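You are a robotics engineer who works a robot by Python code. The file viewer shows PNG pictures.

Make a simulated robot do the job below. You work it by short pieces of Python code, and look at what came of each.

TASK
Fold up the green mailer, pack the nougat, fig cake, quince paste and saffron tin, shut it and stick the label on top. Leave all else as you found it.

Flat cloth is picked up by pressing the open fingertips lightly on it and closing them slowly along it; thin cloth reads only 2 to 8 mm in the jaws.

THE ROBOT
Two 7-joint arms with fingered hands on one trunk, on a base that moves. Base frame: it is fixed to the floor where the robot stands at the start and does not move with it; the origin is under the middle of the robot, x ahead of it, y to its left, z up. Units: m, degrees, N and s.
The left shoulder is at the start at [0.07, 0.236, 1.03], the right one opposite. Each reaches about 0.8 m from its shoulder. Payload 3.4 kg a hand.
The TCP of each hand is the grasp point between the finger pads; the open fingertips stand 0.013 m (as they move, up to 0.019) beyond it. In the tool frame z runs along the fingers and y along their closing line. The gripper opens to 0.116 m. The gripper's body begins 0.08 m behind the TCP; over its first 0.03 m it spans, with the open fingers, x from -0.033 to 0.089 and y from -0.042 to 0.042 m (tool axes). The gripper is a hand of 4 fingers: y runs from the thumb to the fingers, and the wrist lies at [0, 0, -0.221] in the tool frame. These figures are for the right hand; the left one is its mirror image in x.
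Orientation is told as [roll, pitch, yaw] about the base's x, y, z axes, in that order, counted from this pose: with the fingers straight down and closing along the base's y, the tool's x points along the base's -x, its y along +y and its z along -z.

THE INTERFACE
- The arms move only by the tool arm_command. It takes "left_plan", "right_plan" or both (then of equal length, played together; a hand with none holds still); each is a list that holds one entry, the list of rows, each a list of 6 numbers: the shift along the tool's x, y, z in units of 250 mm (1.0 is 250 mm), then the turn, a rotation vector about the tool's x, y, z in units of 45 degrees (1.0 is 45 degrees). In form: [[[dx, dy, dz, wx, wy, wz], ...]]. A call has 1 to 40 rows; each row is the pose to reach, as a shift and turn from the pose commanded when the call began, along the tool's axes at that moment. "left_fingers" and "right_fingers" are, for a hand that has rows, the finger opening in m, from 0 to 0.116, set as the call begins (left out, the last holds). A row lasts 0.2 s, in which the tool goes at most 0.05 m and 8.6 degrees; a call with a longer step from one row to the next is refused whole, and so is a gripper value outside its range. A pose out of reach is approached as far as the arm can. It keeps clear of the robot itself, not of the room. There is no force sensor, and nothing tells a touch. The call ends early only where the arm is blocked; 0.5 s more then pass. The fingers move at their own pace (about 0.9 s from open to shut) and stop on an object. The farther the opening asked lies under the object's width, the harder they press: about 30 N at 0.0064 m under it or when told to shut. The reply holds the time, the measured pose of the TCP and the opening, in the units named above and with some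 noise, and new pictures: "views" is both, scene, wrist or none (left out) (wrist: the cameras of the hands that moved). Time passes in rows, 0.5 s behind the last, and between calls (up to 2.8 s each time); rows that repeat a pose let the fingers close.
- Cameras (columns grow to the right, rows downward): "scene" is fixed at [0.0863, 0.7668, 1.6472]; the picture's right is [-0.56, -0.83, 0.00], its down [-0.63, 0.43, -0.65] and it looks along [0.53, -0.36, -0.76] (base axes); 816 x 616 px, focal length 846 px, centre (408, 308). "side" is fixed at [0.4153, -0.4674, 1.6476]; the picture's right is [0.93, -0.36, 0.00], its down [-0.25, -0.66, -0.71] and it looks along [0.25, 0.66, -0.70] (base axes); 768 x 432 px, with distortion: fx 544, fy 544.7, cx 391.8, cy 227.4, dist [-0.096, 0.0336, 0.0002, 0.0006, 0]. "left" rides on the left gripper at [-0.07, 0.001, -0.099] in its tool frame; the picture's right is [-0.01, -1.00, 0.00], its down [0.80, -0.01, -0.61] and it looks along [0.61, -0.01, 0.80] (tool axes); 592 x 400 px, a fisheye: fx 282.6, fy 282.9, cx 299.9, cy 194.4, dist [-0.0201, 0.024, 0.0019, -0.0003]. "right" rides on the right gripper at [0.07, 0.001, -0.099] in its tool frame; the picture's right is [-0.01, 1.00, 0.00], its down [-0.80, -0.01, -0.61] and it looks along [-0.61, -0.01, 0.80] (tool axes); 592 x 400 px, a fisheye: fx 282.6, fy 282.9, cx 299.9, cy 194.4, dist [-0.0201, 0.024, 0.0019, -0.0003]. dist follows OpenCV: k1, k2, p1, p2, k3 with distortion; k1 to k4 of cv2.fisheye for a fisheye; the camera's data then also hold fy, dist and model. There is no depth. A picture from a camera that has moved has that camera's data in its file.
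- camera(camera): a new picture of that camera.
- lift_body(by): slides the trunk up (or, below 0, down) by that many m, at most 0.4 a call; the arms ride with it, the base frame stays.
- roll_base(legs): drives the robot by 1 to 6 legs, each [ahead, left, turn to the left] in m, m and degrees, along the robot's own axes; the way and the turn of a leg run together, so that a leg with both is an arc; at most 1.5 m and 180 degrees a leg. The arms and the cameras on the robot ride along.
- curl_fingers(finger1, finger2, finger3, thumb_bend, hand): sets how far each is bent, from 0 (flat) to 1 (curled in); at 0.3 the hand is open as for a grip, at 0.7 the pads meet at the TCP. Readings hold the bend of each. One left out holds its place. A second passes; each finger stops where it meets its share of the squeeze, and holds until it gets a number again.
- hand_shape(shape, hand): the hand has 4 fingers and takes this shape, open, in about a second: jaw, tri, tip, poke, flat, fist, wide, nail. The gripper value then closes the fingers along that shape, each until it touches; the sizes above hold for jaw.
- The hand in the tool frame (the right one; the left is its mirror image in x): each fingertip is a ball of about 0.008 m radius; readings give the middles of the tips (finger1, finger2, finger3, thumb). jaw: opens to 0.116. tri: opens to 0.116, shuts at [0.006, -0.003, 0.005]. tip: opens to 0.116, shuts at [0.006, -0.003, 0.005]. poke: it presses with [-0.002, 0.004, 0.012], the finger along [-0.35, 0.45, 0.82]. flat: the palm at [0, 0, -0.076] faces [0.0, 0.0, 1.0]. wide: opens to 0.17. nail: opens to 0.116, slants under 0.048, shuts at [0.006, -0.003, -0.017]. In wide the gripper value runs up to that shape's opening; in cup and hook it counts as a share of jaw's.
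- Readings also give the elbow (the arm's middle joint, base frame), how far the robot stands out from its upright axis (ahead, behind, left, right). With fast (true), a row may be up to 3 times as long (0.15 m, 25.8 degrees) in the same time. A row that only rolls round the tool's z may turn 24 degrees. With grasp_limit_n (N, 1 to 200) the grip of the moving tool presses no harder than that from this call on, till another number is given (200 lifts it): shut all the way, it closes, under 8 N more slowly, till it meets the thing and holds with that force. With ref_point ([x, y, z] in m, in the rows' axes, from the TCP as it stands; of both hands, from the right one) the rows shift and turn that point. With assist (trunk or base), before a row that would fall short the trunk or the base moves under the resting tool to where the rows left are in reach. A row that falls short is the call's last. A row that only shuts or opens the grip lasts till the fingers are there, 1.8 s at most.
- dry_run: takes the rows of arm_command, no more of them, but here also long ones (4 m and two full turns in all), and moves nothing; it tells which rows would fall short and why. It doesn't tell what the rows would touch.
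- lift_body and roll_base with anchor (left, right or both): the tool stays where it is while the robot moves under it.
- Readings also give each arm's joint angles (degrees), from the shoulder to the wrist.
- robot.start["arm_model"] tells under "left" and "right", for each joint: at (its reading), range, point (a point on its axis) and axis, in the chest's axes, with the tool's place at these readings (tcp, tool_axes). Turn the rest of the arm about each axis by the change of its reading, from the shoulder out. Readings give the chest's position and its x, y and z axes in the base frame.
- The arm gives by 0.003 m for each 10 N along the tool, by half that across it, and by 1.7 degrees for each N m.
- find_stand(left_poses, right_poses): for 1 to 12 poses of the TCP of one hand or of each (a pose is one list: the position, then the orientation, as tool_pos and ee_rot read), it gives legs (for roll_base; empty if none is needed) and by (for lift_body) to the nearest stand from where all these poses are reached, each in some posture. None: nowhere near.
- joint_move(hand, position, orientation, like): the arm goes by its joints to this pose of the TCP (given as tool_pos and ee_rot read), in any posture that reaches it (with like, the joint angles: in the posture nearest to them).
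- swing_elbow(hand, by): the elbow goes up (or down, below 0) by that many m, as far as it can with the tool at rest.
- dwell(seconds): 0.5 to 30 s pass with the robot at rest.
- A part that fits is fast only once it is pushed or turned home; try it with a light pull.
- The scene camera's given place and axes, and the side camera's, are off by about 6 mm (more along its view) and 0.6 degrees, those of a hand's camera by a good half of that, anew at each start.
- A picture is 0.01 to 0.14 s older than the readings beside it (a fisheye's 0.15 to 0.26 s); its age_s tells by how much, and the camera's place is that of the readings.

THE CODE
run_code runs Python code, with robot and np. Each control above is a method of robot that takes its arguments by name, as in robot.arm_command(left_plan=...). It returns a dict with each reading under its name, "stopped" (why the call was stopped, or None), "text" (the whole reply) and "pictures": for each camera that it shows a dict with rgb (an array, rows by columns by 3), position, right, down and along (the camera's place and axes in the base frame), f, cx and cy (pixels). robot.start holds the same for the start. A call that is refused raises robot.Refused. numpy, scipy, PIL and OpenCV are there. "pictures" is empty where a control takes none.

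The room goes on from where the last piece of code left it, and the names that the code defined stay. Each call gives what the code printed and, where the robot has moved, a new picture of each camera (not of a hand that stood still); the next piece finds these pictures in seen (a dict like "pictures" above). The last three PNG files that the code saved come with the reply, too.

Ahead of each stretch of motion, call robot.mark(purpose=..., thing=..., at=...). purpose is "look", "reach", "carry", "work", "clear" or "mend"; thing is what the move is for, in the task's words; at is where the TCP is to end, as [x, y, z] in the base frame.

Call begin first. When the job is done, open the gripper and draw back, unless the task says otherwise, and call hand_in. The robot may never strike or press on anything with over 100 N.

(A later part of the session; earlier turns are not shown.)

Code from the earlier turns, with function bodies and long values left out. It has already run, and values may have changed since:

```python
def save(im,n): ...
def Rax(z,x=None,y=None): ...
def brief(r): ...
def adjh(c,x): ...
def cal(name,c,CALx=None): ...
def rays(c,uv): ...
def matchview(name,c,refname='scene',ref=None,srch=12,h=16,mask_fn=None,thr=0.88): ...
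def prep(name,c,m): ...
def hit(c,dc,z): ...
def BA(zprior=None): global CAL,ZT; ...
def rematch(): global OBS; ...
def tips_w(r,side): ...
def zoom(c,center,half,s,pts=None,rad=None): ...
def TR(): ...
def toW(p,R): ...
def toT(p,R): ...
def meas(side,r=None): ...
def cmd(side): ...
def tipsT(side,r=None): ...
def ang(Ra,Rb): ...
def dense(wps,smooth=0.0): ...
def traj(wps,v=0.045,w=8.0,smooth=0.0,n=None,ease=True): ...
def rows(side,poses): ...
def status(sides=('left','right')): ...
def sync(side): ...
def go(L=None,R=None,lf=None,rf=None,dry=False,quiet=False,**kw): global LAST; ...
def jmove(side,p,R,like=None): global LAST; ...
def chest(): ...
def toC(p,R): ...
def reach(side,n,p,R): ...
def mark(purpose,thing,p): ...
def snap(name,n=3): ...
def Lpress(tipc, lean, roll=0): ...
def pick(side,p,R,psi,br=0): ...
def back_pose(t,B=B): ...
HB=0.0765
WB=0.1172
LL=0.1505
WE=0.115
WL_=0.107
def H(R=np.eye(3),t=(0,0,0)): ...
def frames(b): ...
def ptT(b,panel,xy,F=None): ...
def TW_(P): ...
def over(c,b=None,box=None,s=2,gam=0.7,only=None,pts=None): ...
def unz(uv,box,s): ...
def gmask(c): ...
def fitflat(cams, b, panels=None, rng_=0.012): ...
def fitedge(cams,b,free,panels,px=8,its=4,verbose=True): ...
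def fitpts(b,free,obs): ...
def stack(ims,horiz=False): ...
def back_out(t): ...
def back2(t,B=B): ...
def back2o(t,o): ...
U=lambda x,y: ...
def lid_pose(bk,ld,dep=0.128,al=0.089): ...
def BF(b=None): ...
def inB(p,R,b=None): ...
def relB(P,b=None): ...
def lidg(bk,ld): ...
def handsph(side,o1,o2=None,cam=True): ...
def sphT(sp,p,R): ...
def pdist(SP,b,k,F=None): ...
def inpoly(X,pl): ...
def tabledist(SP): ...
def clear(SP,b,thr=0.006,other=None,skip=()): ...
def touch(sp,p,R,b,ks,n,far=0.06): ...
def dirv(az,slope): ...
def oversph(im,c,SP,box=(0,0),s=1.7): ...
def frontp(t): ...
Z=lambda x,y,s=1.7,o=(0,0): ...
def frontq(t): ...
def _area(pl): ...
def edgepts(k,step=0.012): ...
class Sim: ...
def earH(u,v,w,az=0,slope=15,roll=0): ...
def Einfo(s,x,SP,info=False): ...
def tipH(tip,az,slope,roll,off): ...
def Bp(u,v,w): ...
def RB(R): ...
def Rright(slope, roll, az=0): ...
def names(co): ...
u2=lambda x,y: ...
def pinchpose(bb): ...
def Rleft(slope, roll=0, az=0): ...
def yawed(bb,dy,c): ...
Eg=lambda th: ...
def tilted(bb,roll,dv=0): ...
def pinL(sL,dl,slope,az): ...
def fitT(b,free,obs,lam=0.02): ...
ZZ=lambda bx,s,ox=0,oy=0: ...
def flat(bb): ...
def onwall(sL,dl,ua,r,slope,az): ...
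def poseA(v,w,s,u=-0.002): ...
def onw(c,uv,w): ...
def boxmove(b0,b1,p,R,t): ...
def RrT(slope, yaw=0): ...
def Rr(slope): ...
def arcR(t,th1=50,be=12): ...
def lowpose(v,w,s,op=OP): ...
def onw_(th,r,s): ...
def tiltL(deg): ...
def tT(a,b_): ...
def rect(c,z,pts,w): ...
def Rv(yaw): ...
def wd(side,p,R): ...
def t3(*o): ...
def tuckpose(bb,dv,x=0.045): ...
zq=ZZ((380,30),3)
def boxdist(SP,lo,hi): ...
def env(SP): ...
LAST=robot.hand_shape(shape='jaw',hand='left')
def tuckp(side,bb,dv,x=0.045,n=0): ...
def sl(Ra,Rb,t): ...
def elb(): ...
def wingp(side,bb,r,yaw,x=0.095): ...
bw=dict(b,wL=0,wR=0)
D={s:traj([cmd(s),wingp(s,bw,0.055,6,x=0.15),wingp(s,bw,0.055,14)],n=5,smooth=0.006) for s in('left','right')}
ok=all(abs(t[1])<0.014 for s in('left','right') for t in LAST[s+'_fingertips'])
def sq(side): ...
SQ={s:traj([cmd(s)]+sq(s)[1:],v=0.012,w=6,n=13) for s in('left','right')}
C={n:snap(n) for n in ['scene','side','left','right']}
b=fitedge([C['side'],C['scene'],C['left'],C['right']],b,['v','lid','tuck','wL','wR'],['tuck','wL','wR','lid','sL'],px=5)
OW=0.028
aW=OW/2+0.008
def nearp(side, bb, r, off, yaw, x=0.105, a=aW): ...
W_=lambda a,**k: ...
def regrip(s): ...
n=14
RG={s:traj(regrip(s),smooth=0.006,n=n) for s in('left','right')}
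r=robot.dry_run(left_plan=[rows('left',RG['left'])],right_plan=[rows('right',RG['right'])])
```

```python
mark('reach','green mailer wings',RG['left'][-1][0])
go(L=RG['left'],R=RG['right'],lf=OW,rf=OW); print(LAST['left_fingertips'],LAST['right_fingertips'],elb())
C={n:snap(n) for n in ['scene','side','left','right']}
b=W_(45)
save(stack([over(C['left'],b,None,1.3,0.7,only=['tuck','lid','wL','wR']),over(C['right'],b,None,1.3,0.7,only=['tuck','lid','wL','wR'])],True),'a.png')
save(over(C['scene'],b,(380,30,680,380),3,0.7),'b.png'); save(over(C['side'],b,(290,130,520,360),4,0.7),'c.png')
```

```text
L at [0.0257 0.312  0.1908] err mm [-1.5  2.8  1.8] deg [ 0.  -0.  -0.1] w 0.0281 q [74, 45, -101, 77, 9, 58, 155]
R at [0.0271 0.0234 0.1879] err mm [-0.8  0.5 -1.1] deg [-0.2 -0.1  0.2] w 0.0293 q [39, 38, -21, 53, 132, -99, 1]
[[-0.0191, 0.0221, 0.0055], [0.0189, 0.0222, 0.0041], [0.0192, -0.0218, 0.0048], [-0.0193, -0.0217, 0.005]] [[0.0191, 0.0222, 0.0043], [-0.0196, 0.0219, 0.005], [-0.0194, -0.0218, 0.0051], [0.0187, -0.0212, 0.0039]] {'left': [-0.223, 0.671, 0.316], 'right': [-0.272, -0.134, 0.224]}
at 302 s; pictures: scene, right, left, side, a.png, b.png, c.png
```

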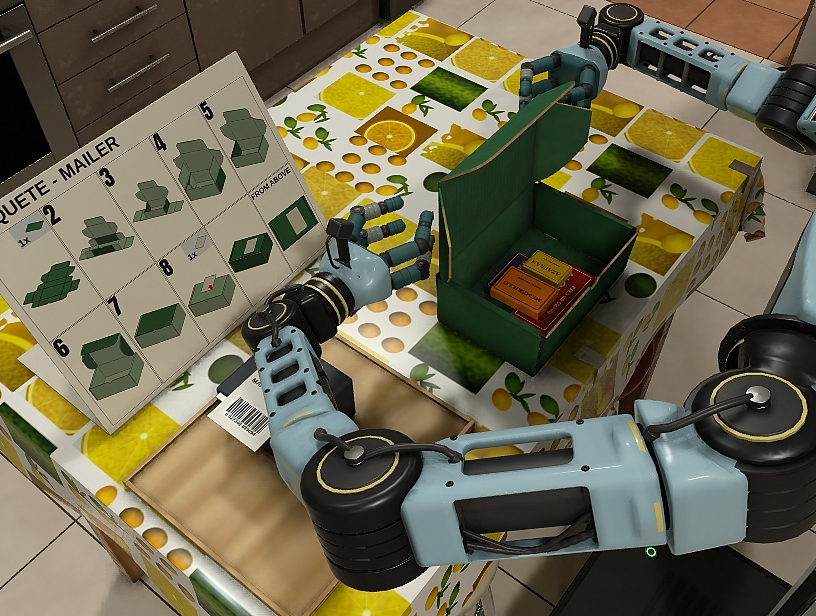

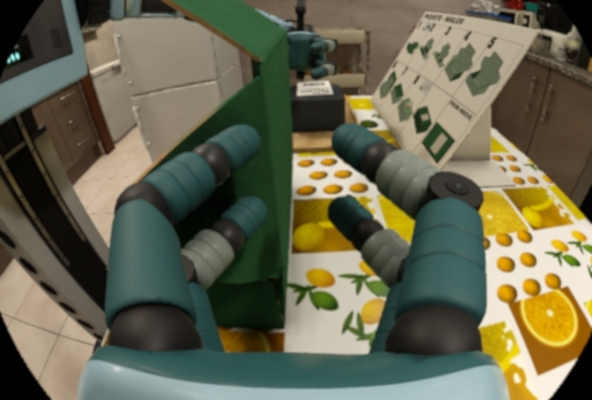

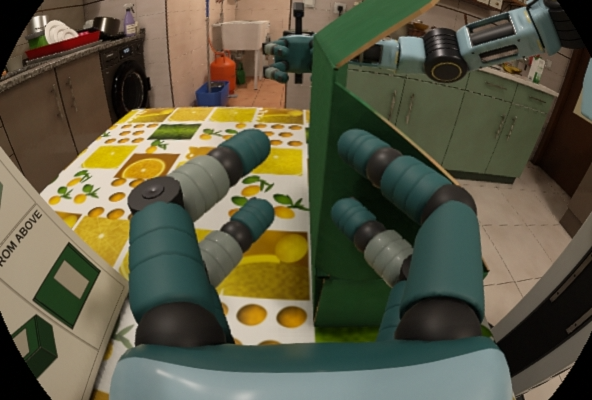

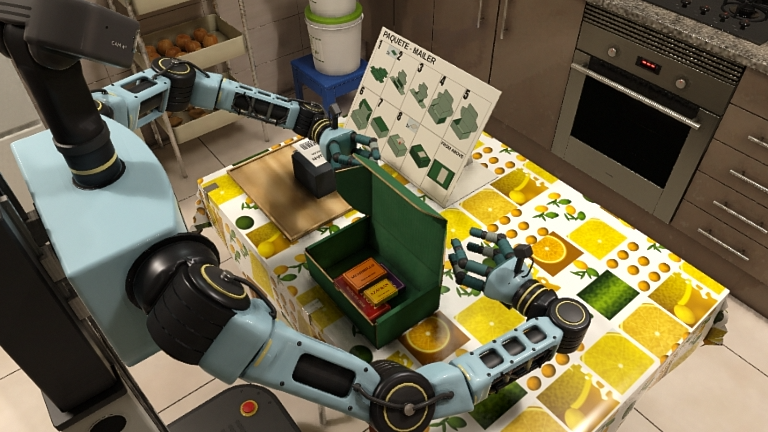

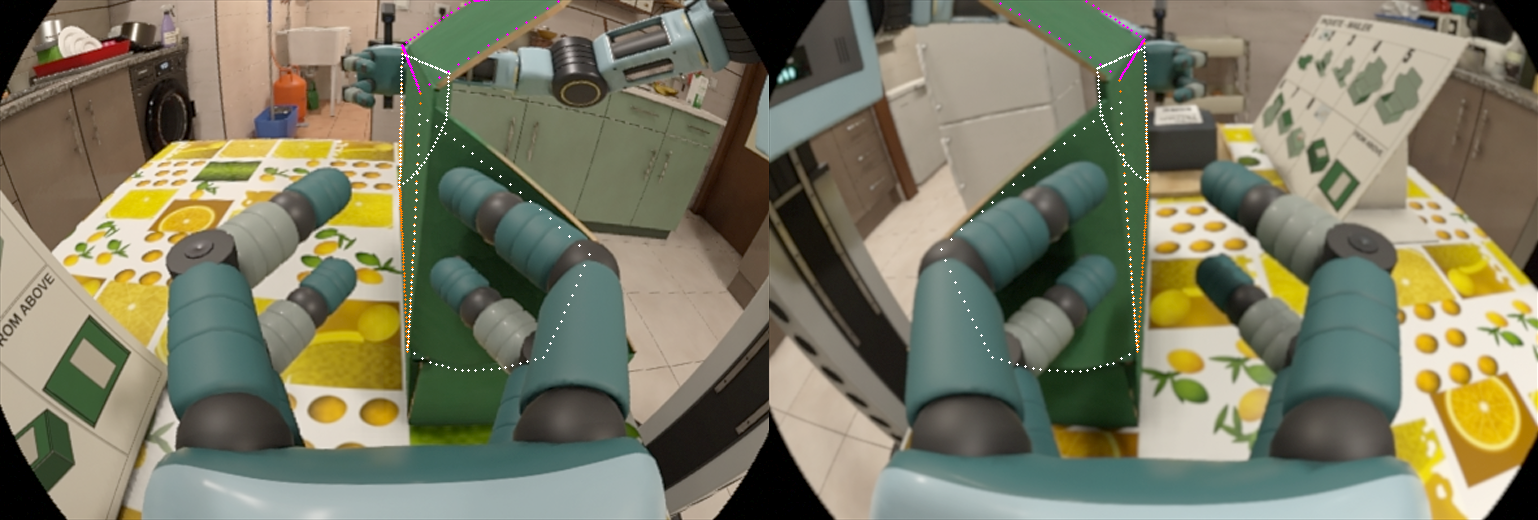

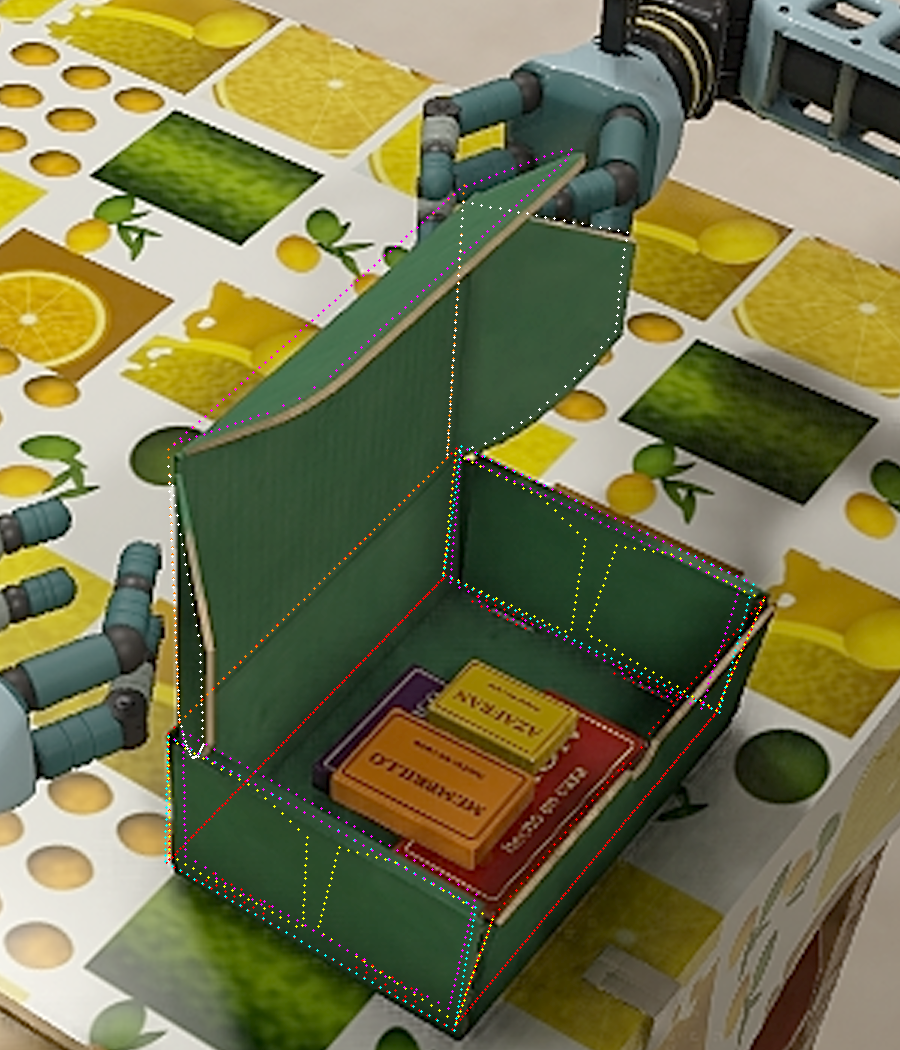

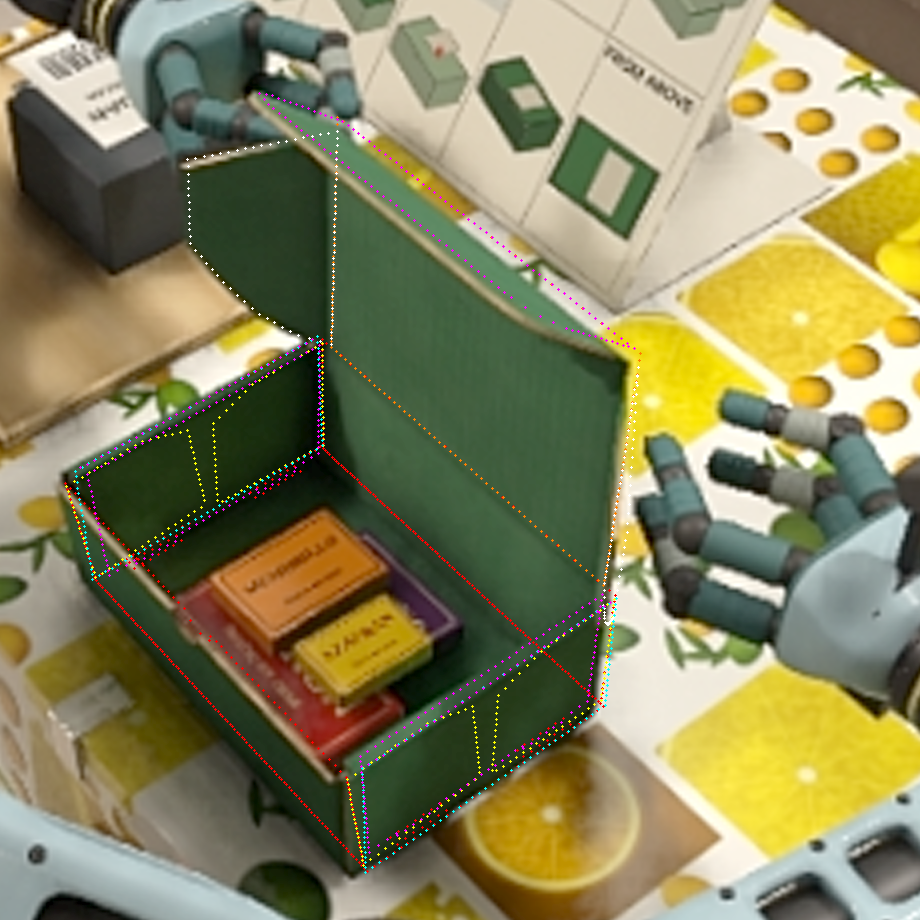

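```python
zr=ZZ((290,130),4); sc,sd=C['scene'],C['side']
obs=[(sc,'base',(-HB,WB),zq(458,1035)),(sc,'base',(HB,WB),zq(175,871)),(sc,'lid',(LL,WL_),zq(176,457)),(sc,'wL',(0.116,0.075),zq(211,649)),(sc,'wL',(0.062,0.075),zq(211,745)),(sc,'wR',(0.116,-0.075),zq(633,240)),(sc,'wR',(0.062,-0.075),zq(622,335)),(sc,'front',(-0.083,WE),zq(498,922)),(sc,'front',(-0.083,-WE),zq(773,606)),
 (sd,'lid',(LL,-WL_),zr(626,360)),(sd,'wL',(0.116,0.075),zr(184,167)),(sd,'base',(-HB,-WB),zr(356,871)),(sd,'base',(HB,-WB),zr(596,707)),(sd,'front',(-0.083,-WE),zr(335,778)),(sd,'front',(-0.083,WE),zr(68,490))]
b=fitT(b,['u','v','yaw','lid','wL','wR','front'],obs)
b=fitedge([C['side'],C['scene'],C['left'],C['right']],b,['tuck'],['tuck'],px=5)
BX=dict(b); eu=RB(np.eye(3))[:,0]; ev=RB(np.eye(3))[:,1]
save(stack([over(C['left'],b,None,1.3,0.7),over(C['right'],b,None,1.3,0.7)],True),'a.png')
save(over(C['scene'],b,(380,30,680,380),3,0.7),'b.png')
print(relB(meas('left')[0]),relB(meas('right')[0]))
```

```text
{'u': -0.0742, 'v': 0.167, 'yaw': -0.1, 'lid': -1.5, 'wL': 46.3, 'wR': 44.4, 'front': 84.2} res [-0.3  0.1 -1.1 -1.3 -0.3 -0.9 -0.2  0.6  0.6  1.6  0.8 -1.2  0.3  0.4  0.2  0.3 -0.4 -0.8  1.  -0.7 -1.2 -0.8  0.3  0.8 -0.2  0.7  0.2  0.6 -2.6 -1.3]
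{'tuck': 51.6} n 52 mad px 0.75
[0.0996 0.1453 0.1908] [ 0.1016 -0.1434  0.1879]
at 302 s; pictures: a.png, b.png
```

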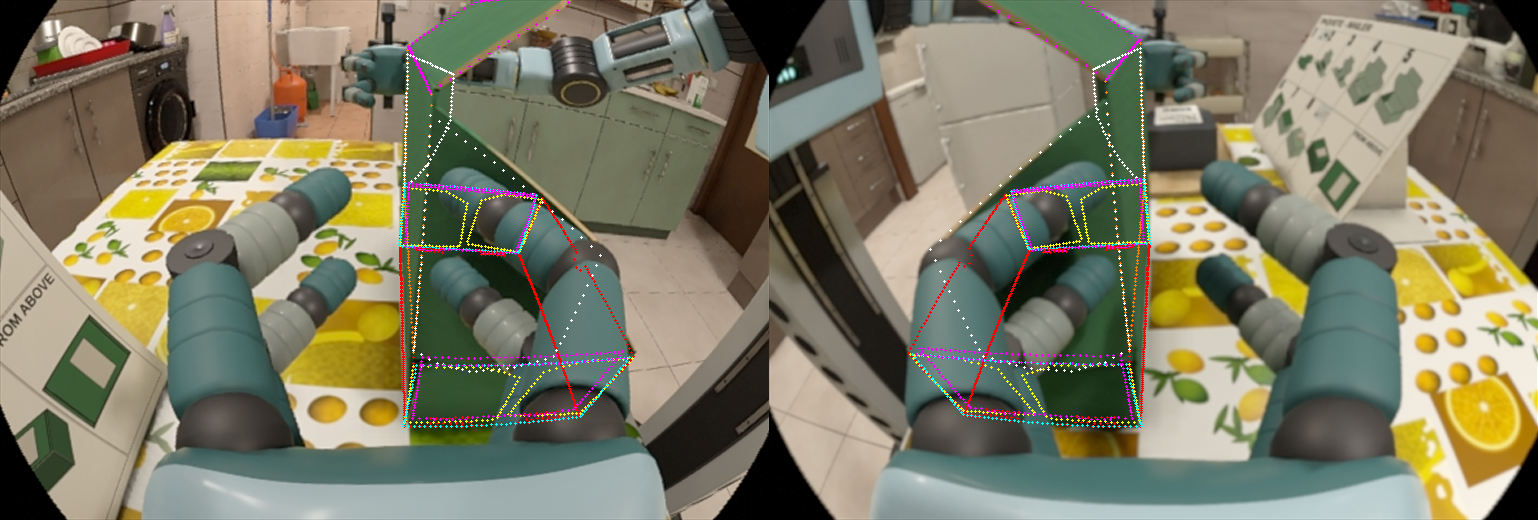

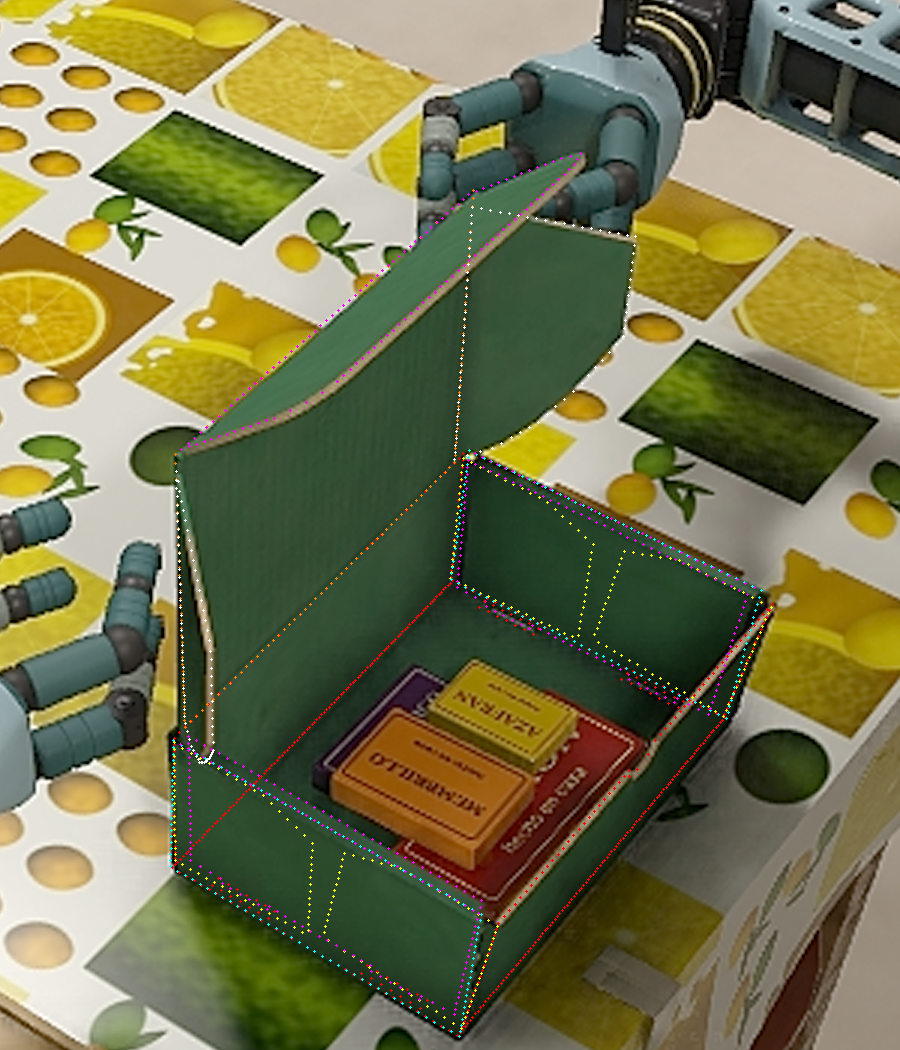

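```python
def push(s): return [cmd(s)]+[nearp(s,W_(a),0.031,o,y) for a,o,y in[(48,0.009,0),(60,0.0085,0),(73,0.008,-2),(86,0.007,-4),(98,0.0065,-6)]]
PU={s:traj(push(s),n=7,smooth=0.004) for s in('left','right')}
print([round(wd(s,*PU[s][-1]),3) for s in PU],[clear(sphT(handsph(s,OW),*PU[s][-1]),W_(98),0.01) for s in PU])
r=robot.dry_run(left_plan=[rows('left',PU['left'])],right_plan=[rows('right',PU['right'])]); print(r['text'][:60])
if 'every row' in r['text']:
    mark('work','green mailer wings',PU['left'][-1][0])
    go(L=PU['left'],R=PU['right']); print(LAST['left_fingertips'],LAST['right_fingertips'],elb())
    C={n:snap(n) for n in ['scene','side','left','right']}
    b=W_(97)
    save(stack([over(C['left'],b,None,1.3,0.7,only=['tuck','lid','wL','wR']),over(C['right'],b,None,1.3,0.7,only=['tuck','lid','wL','wR'])],True),'a.png')
    save(over(C['scene'],b,(380,30,680,380),3,0.7),'b.png'); save(over(C['side'],b,(290,130,520,360),4,0.7),'c.png')
```

```text
[np.float64(0.487), np.float64(0.524)] [{'lid': (3.1, 0), 'wL': (-2.7, 48)}, {'lid': (3.1, 16), 'wR': (-2.7, 48)}]
every row is in reach
left fingertips at the last pose, as n
L at [0.0016 0.2815 0.19  ] err mm [-0.1  3.4 -0.3] deg [-0.2 -0.  -0.3] w 0.0282 q [74, 41, -101, 77, 8, 61, 156]
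R at [-0.0002  0.0528  0.1906] err mm [-1.4 -2.7  0.3] deg [0.1 0.1 0.2] w 0.0275 q [35, 37, -21, 61, 132, -99, 3]
[[-0.0191, 0.0221, 0.0055], [0.0189, 0.0222, 0.0041], [0.0192, -0.0218, 0.0048], [-0.0192, -0.0208, 0.0045]] [[0.0191, 0.0222, 0.0043], [-0.0196, 0.0219, 0.005], [-0.0195, -0.0235, 0.0051], [0.0194, -0.0212, 0.0044]] {'left': [-0.212, 0.656, 0.312], 'right': [-0.283, -0.134, 0.209]}
at 303 s; pictures: scene, right, left, side, a.png, b.png, c.png
```

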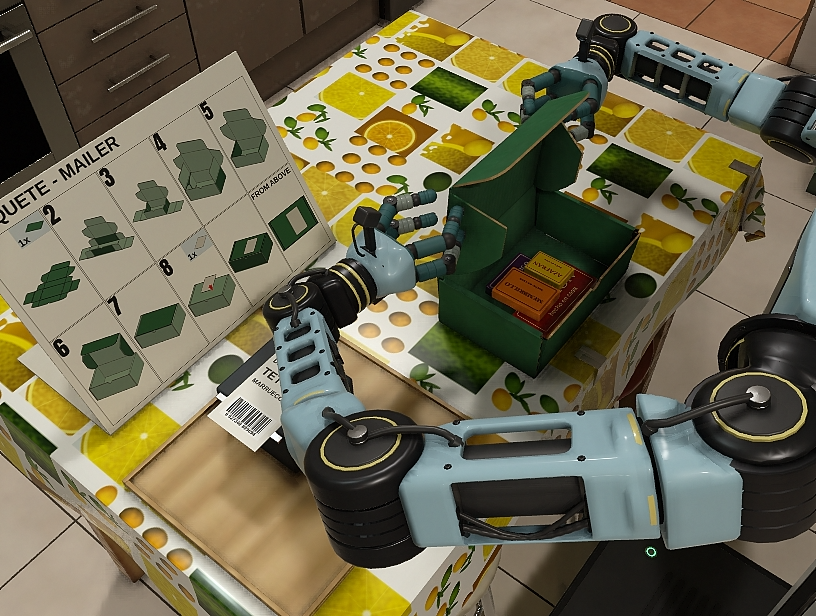

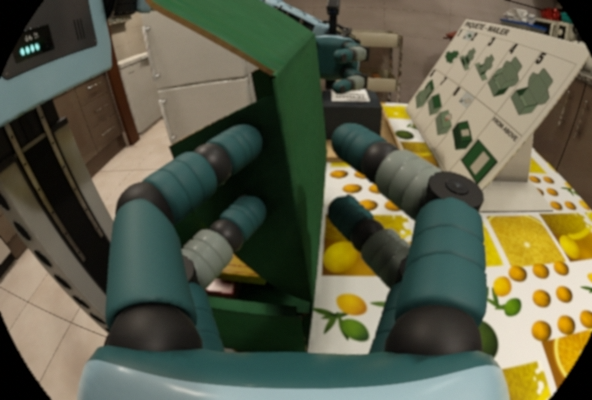

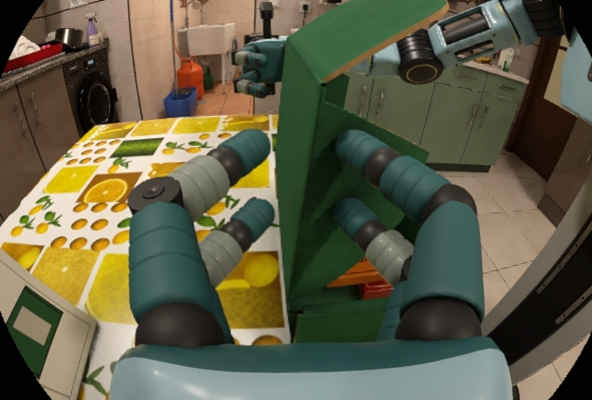

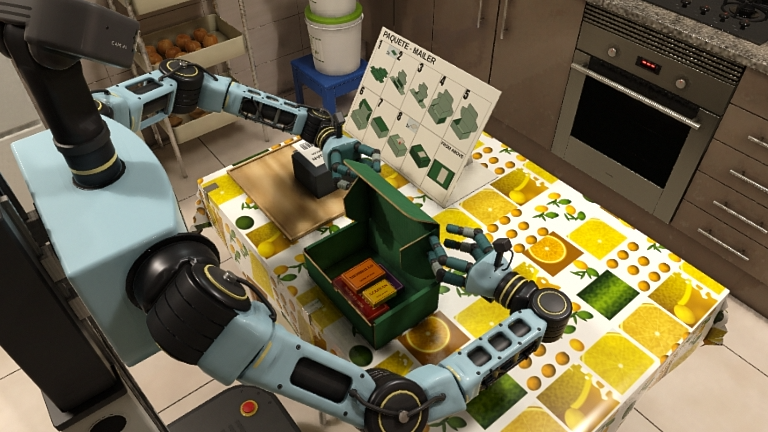

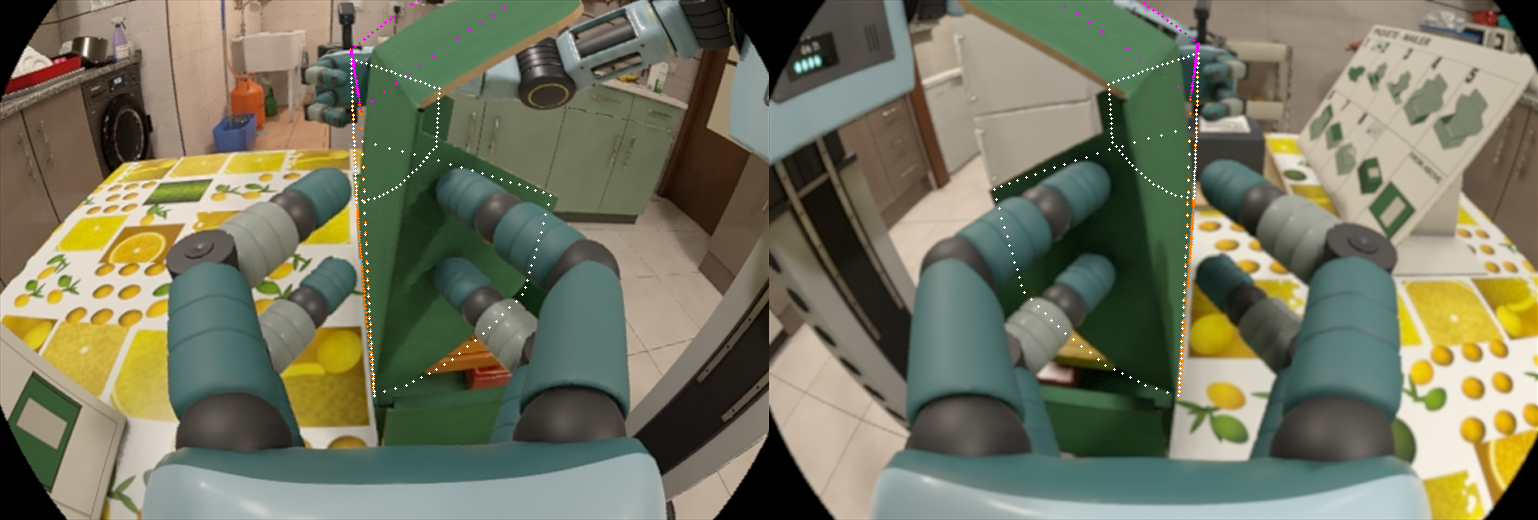

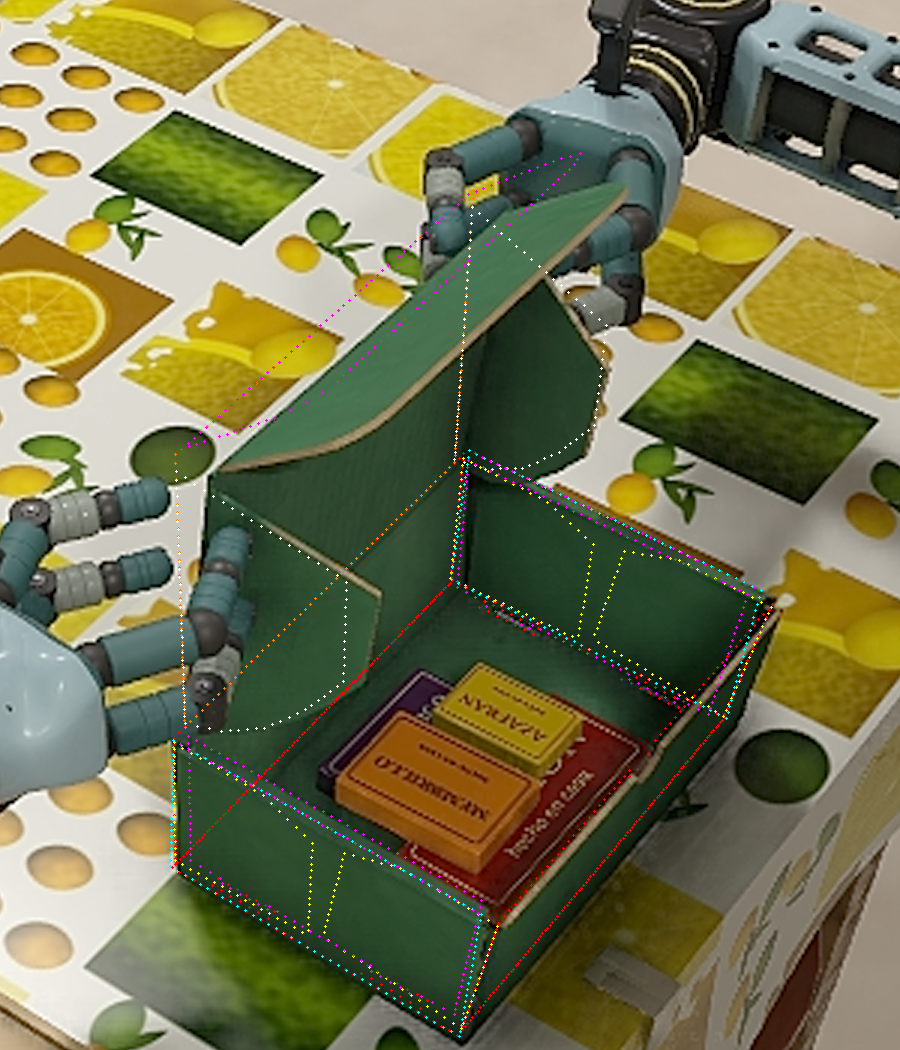

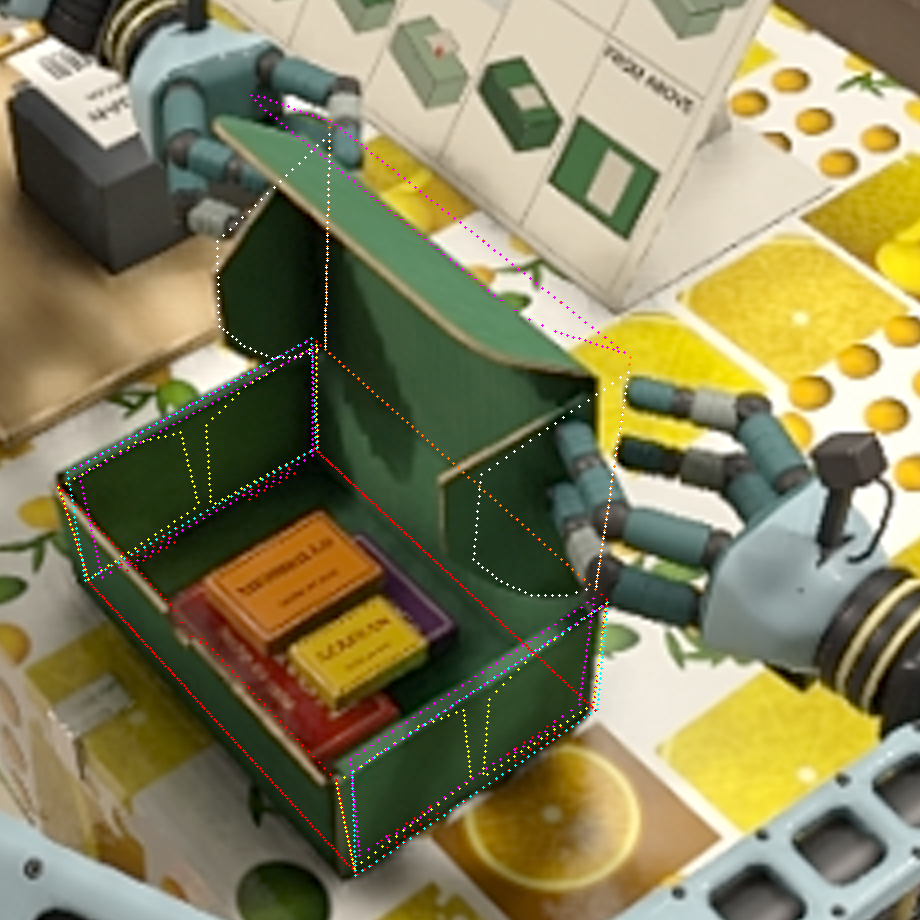

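```python
sc,sd=C['scene'],C['side']
obs=[(sc,'base',(-HB,WB),zq(462,1038)),(sc,'base',(HB,WB),zq(179,875)),(sc,'lid',(LL,WL_),zq(211,475)),(sc,'wL',(0.116,0.075),zq(380,592)),(sc,'wL',(0.062,0.075),zq(368,680)),(sc,'wR',(0.116,-0.075),zq(608,362)),(sc,'wR',(0.062,-0.075),zq(586,455)),(sc,'front',(-0.083,WE),zq(503,926)),(sc,'front',(-0.083,-WE),zq(778,609)),
 (sd,'lid',(LL,-WL_),zr(594,376)),(sd,'wR',(0.116,-0.075),zr(441,482)),(sd,'wR',(0.062,-0.075),zr(446,562)),(sd,'base',(-HB,-WB),zr(350,872)),(sd,'front',(-0.083,-WE),zr(327,782)),(sd,'front',(-0.083,WE),zr(62,492))]
b=fitT(dict(b,lid=6,wL=103,wR=103),['u','v','yaw','lid','wL','wR'],obs)
BX=dict(b); eu=RB(np.eye(3))[:,0]; ev=RB(np.eye(3))[:,1]
def inlid(P,bb): F=frames(bb)['lid']; return (P-F[:3,3])@F[:3,:3]
for s in('left','right'): print(s,inlid(tipsT(s),b).round(4).tolist())
save(stack([over(C['left'],b,None,1.3,0.7,only=['tuck','lid','wL','wR','sL','sR']),over(C['right'],b,None,1.3,0.7,only=['tuck','lid','wL','wR','sL','sR'])],True),'a.png')
```

```text
{'u': -0.0769, 'v': 0.1676, 'yaw': -0.1, 'lid': 3.7, 'wL': 105.6, 'wR': 106.5} res [-0.2  0.4 -1.1 -1.4 -0.8 -0.9  1.4 -0.3  0.5  1.6  1.   0.4  0.9  1.   0.1  0.3 -0.5 -0.6  1.7 -0.7  0.3 -0.6 -0.4 -0.8  0.4  1.1  0.7  0.2 -2.4 -1.4]
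left [[0.1221, 0.1062, -0.026], [0.0842, 0.1075, -0.0228], [0.0879, 0.1116, 0.0208], [0.126, 0.1119, 0.0163]]
right [[0.1227, -0.108, -0.025], [0.0842, -0.1072, -0.0211], [0.0884, -0.112, 0.0239], [0.127, -0.1126, 0.0179]]
at 303 s; pictures: a.png
```

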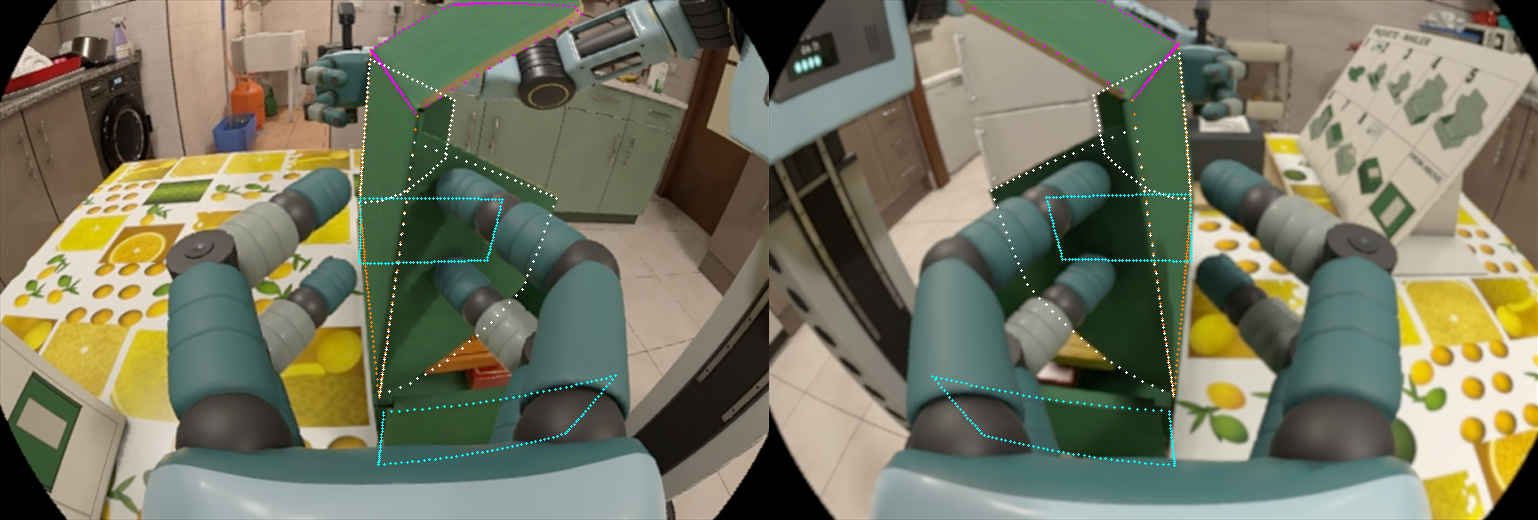

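```python
def lidpose(side,bb,N,yaw,a=aW):
    # N: near tips' middle in the lid frame (x,|v|,n)
    s=1 if side=='left' else -1; F=frames(bb)['lid']; Fl=F[:3,:3]; t=np.radians(yaw)
    P=Fl@np.array([N[0],s*N[1],N[2]])+F[:3,3]
    z=-s*Fl[:,1]*np.cos(t)-Fl[:,2]*np.sin(t); near=Fl[:,2]*np.cos(t)-s*Fl[:,1]*np.sin(t)
    return P-a*near-0.0045*z,Rax(z,x=-s*Fl[:,0])
def lower(s): return [cmd(s)]+[lidpose(s,dict(b,lid=l),(0.107,v_,n_),y) for l,v_,n_,y in[(9,0.1092,0.0195,-7),(18,0.1098,0.020,-10),(28,0.110,0.021,-14),(38,0.110,0.022,-18),(48,0.110,0.023,-22),(59,0.110,0.024,-25)]]
LW={s:traj(lower(s),n=11,smooth=0.003) for s in('left','right')}
be=dict(b,lid=59,wL=100,wR=100)
print([round(wd(s,*LW[s][-1]),3) for s in LW],[clear(sphT(handsph(s,OW),*LW[s][-1]),be,0.015) for s in LW],env(sphT(handsph('left',OW),*LW['left'][-1])))
print(relB(ptT(be,'tuck',(0.075,0))[0]),relB(ptT(be,'front',(-0.083,0.05))[0]))
r=robot.dry_run(left_plan=[rows('left',LW['left'])],right_plan=[rows('right',LW['right'])]); print(r['text'][:60])
```

```text
[np.float64(0.417), np.float64(0.448)] [{'lid': (6.8, 0), 'wL': (-2.0, 32), 'sL': (14.8, 35), 'tL': (14.8, 35)}, {'lid': (6.8, 16), 'wR': (-2.0, 32), 'sR': (14.8, 51), 'tR': (14.8, 51)}] {'disp': 94, 'lab': 127}
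[-0.1186  0.      0.1419] [-0.0849  0.05    0.0836]
every row is in reach
left fingertips at the last pose, as n
at 303 s; pictures: scene, side
```

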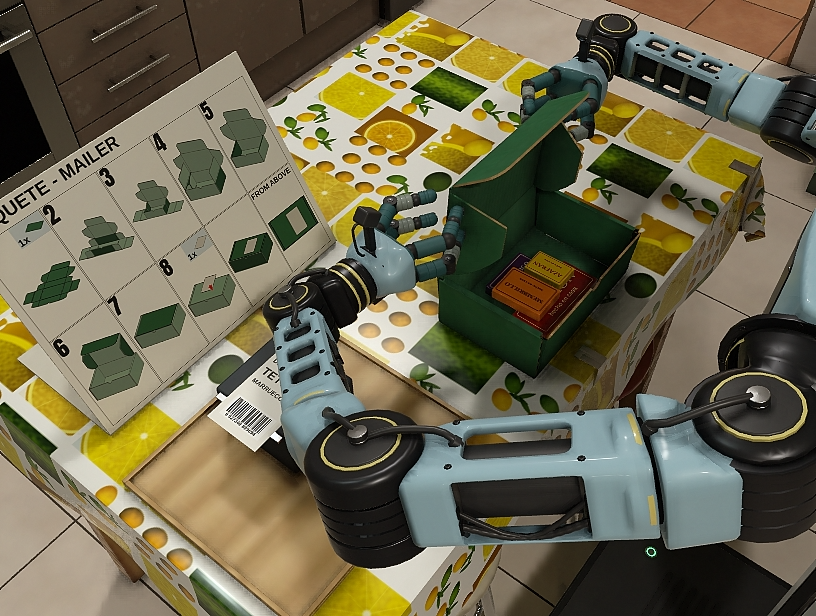

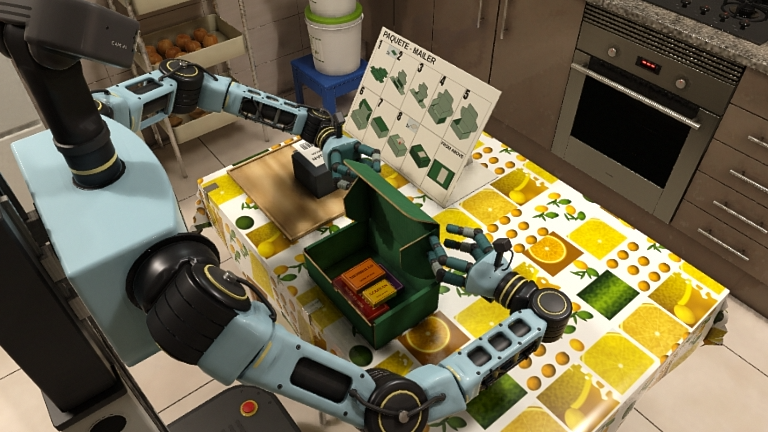

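```python
mark('work','green mailer lid',LW['left'][-1][0])
go(L=LW['left'],R=LW['right']); print(LAST['left_fingertips'],LAST['right_fingertips'],elb())
C={n:snap(n) for n in ['scene','side','left','right']}
b=be
save(stack([over(C['left'],b,None,1.3,0.7,only=['tuck','lid','wL','wR','sL','sR']),over(C['right'],b,None,1.3,0.7,only=['tuck','lid','wL','wR','sL','sR'])],True),'a.png')
save(over(C['scene'],b,(400,100,700,400),3.4,0.7),'b.png'); save(over(C['side'],b,(270,150,500,380),4,0.7),'c.png')
```

```text
L at [-0.0885  0.274   0.1421] err mm [0.4 1.6 1.2] deg [ 0.   0.1 -0.2] w 0.0257 q [77, 49, -102, 99, -23, 48, 117]
R at [-0.0903  0.063   0.1403] err mm [-0.8  0.1 -0.6] deg [ 0.2 -0.2  0. ] w 0.029 q [18, 46, -15, 90, 118, -96, -50]
[[-0.0187, 0.0201, 0.0038], [0.0186, 0.0158, 0.0035], [0.0188, -0.0192, 0.0033], [-0.019, -0.0173, 0.0033]] [[0.0192, 0.021, 0.0049], [-0.0196, 0.0219, 0.005], [-0.0189, -0.0235, 0.0033], [0.0196, -0.0224, 0.0056]] {'left': [-0.231, 0.686, 0.329], 'right': [-0.348, -0.165, 0.204]}
at 306 s; pictures: scene, right, left, side, a.png, b.png, c.png
```

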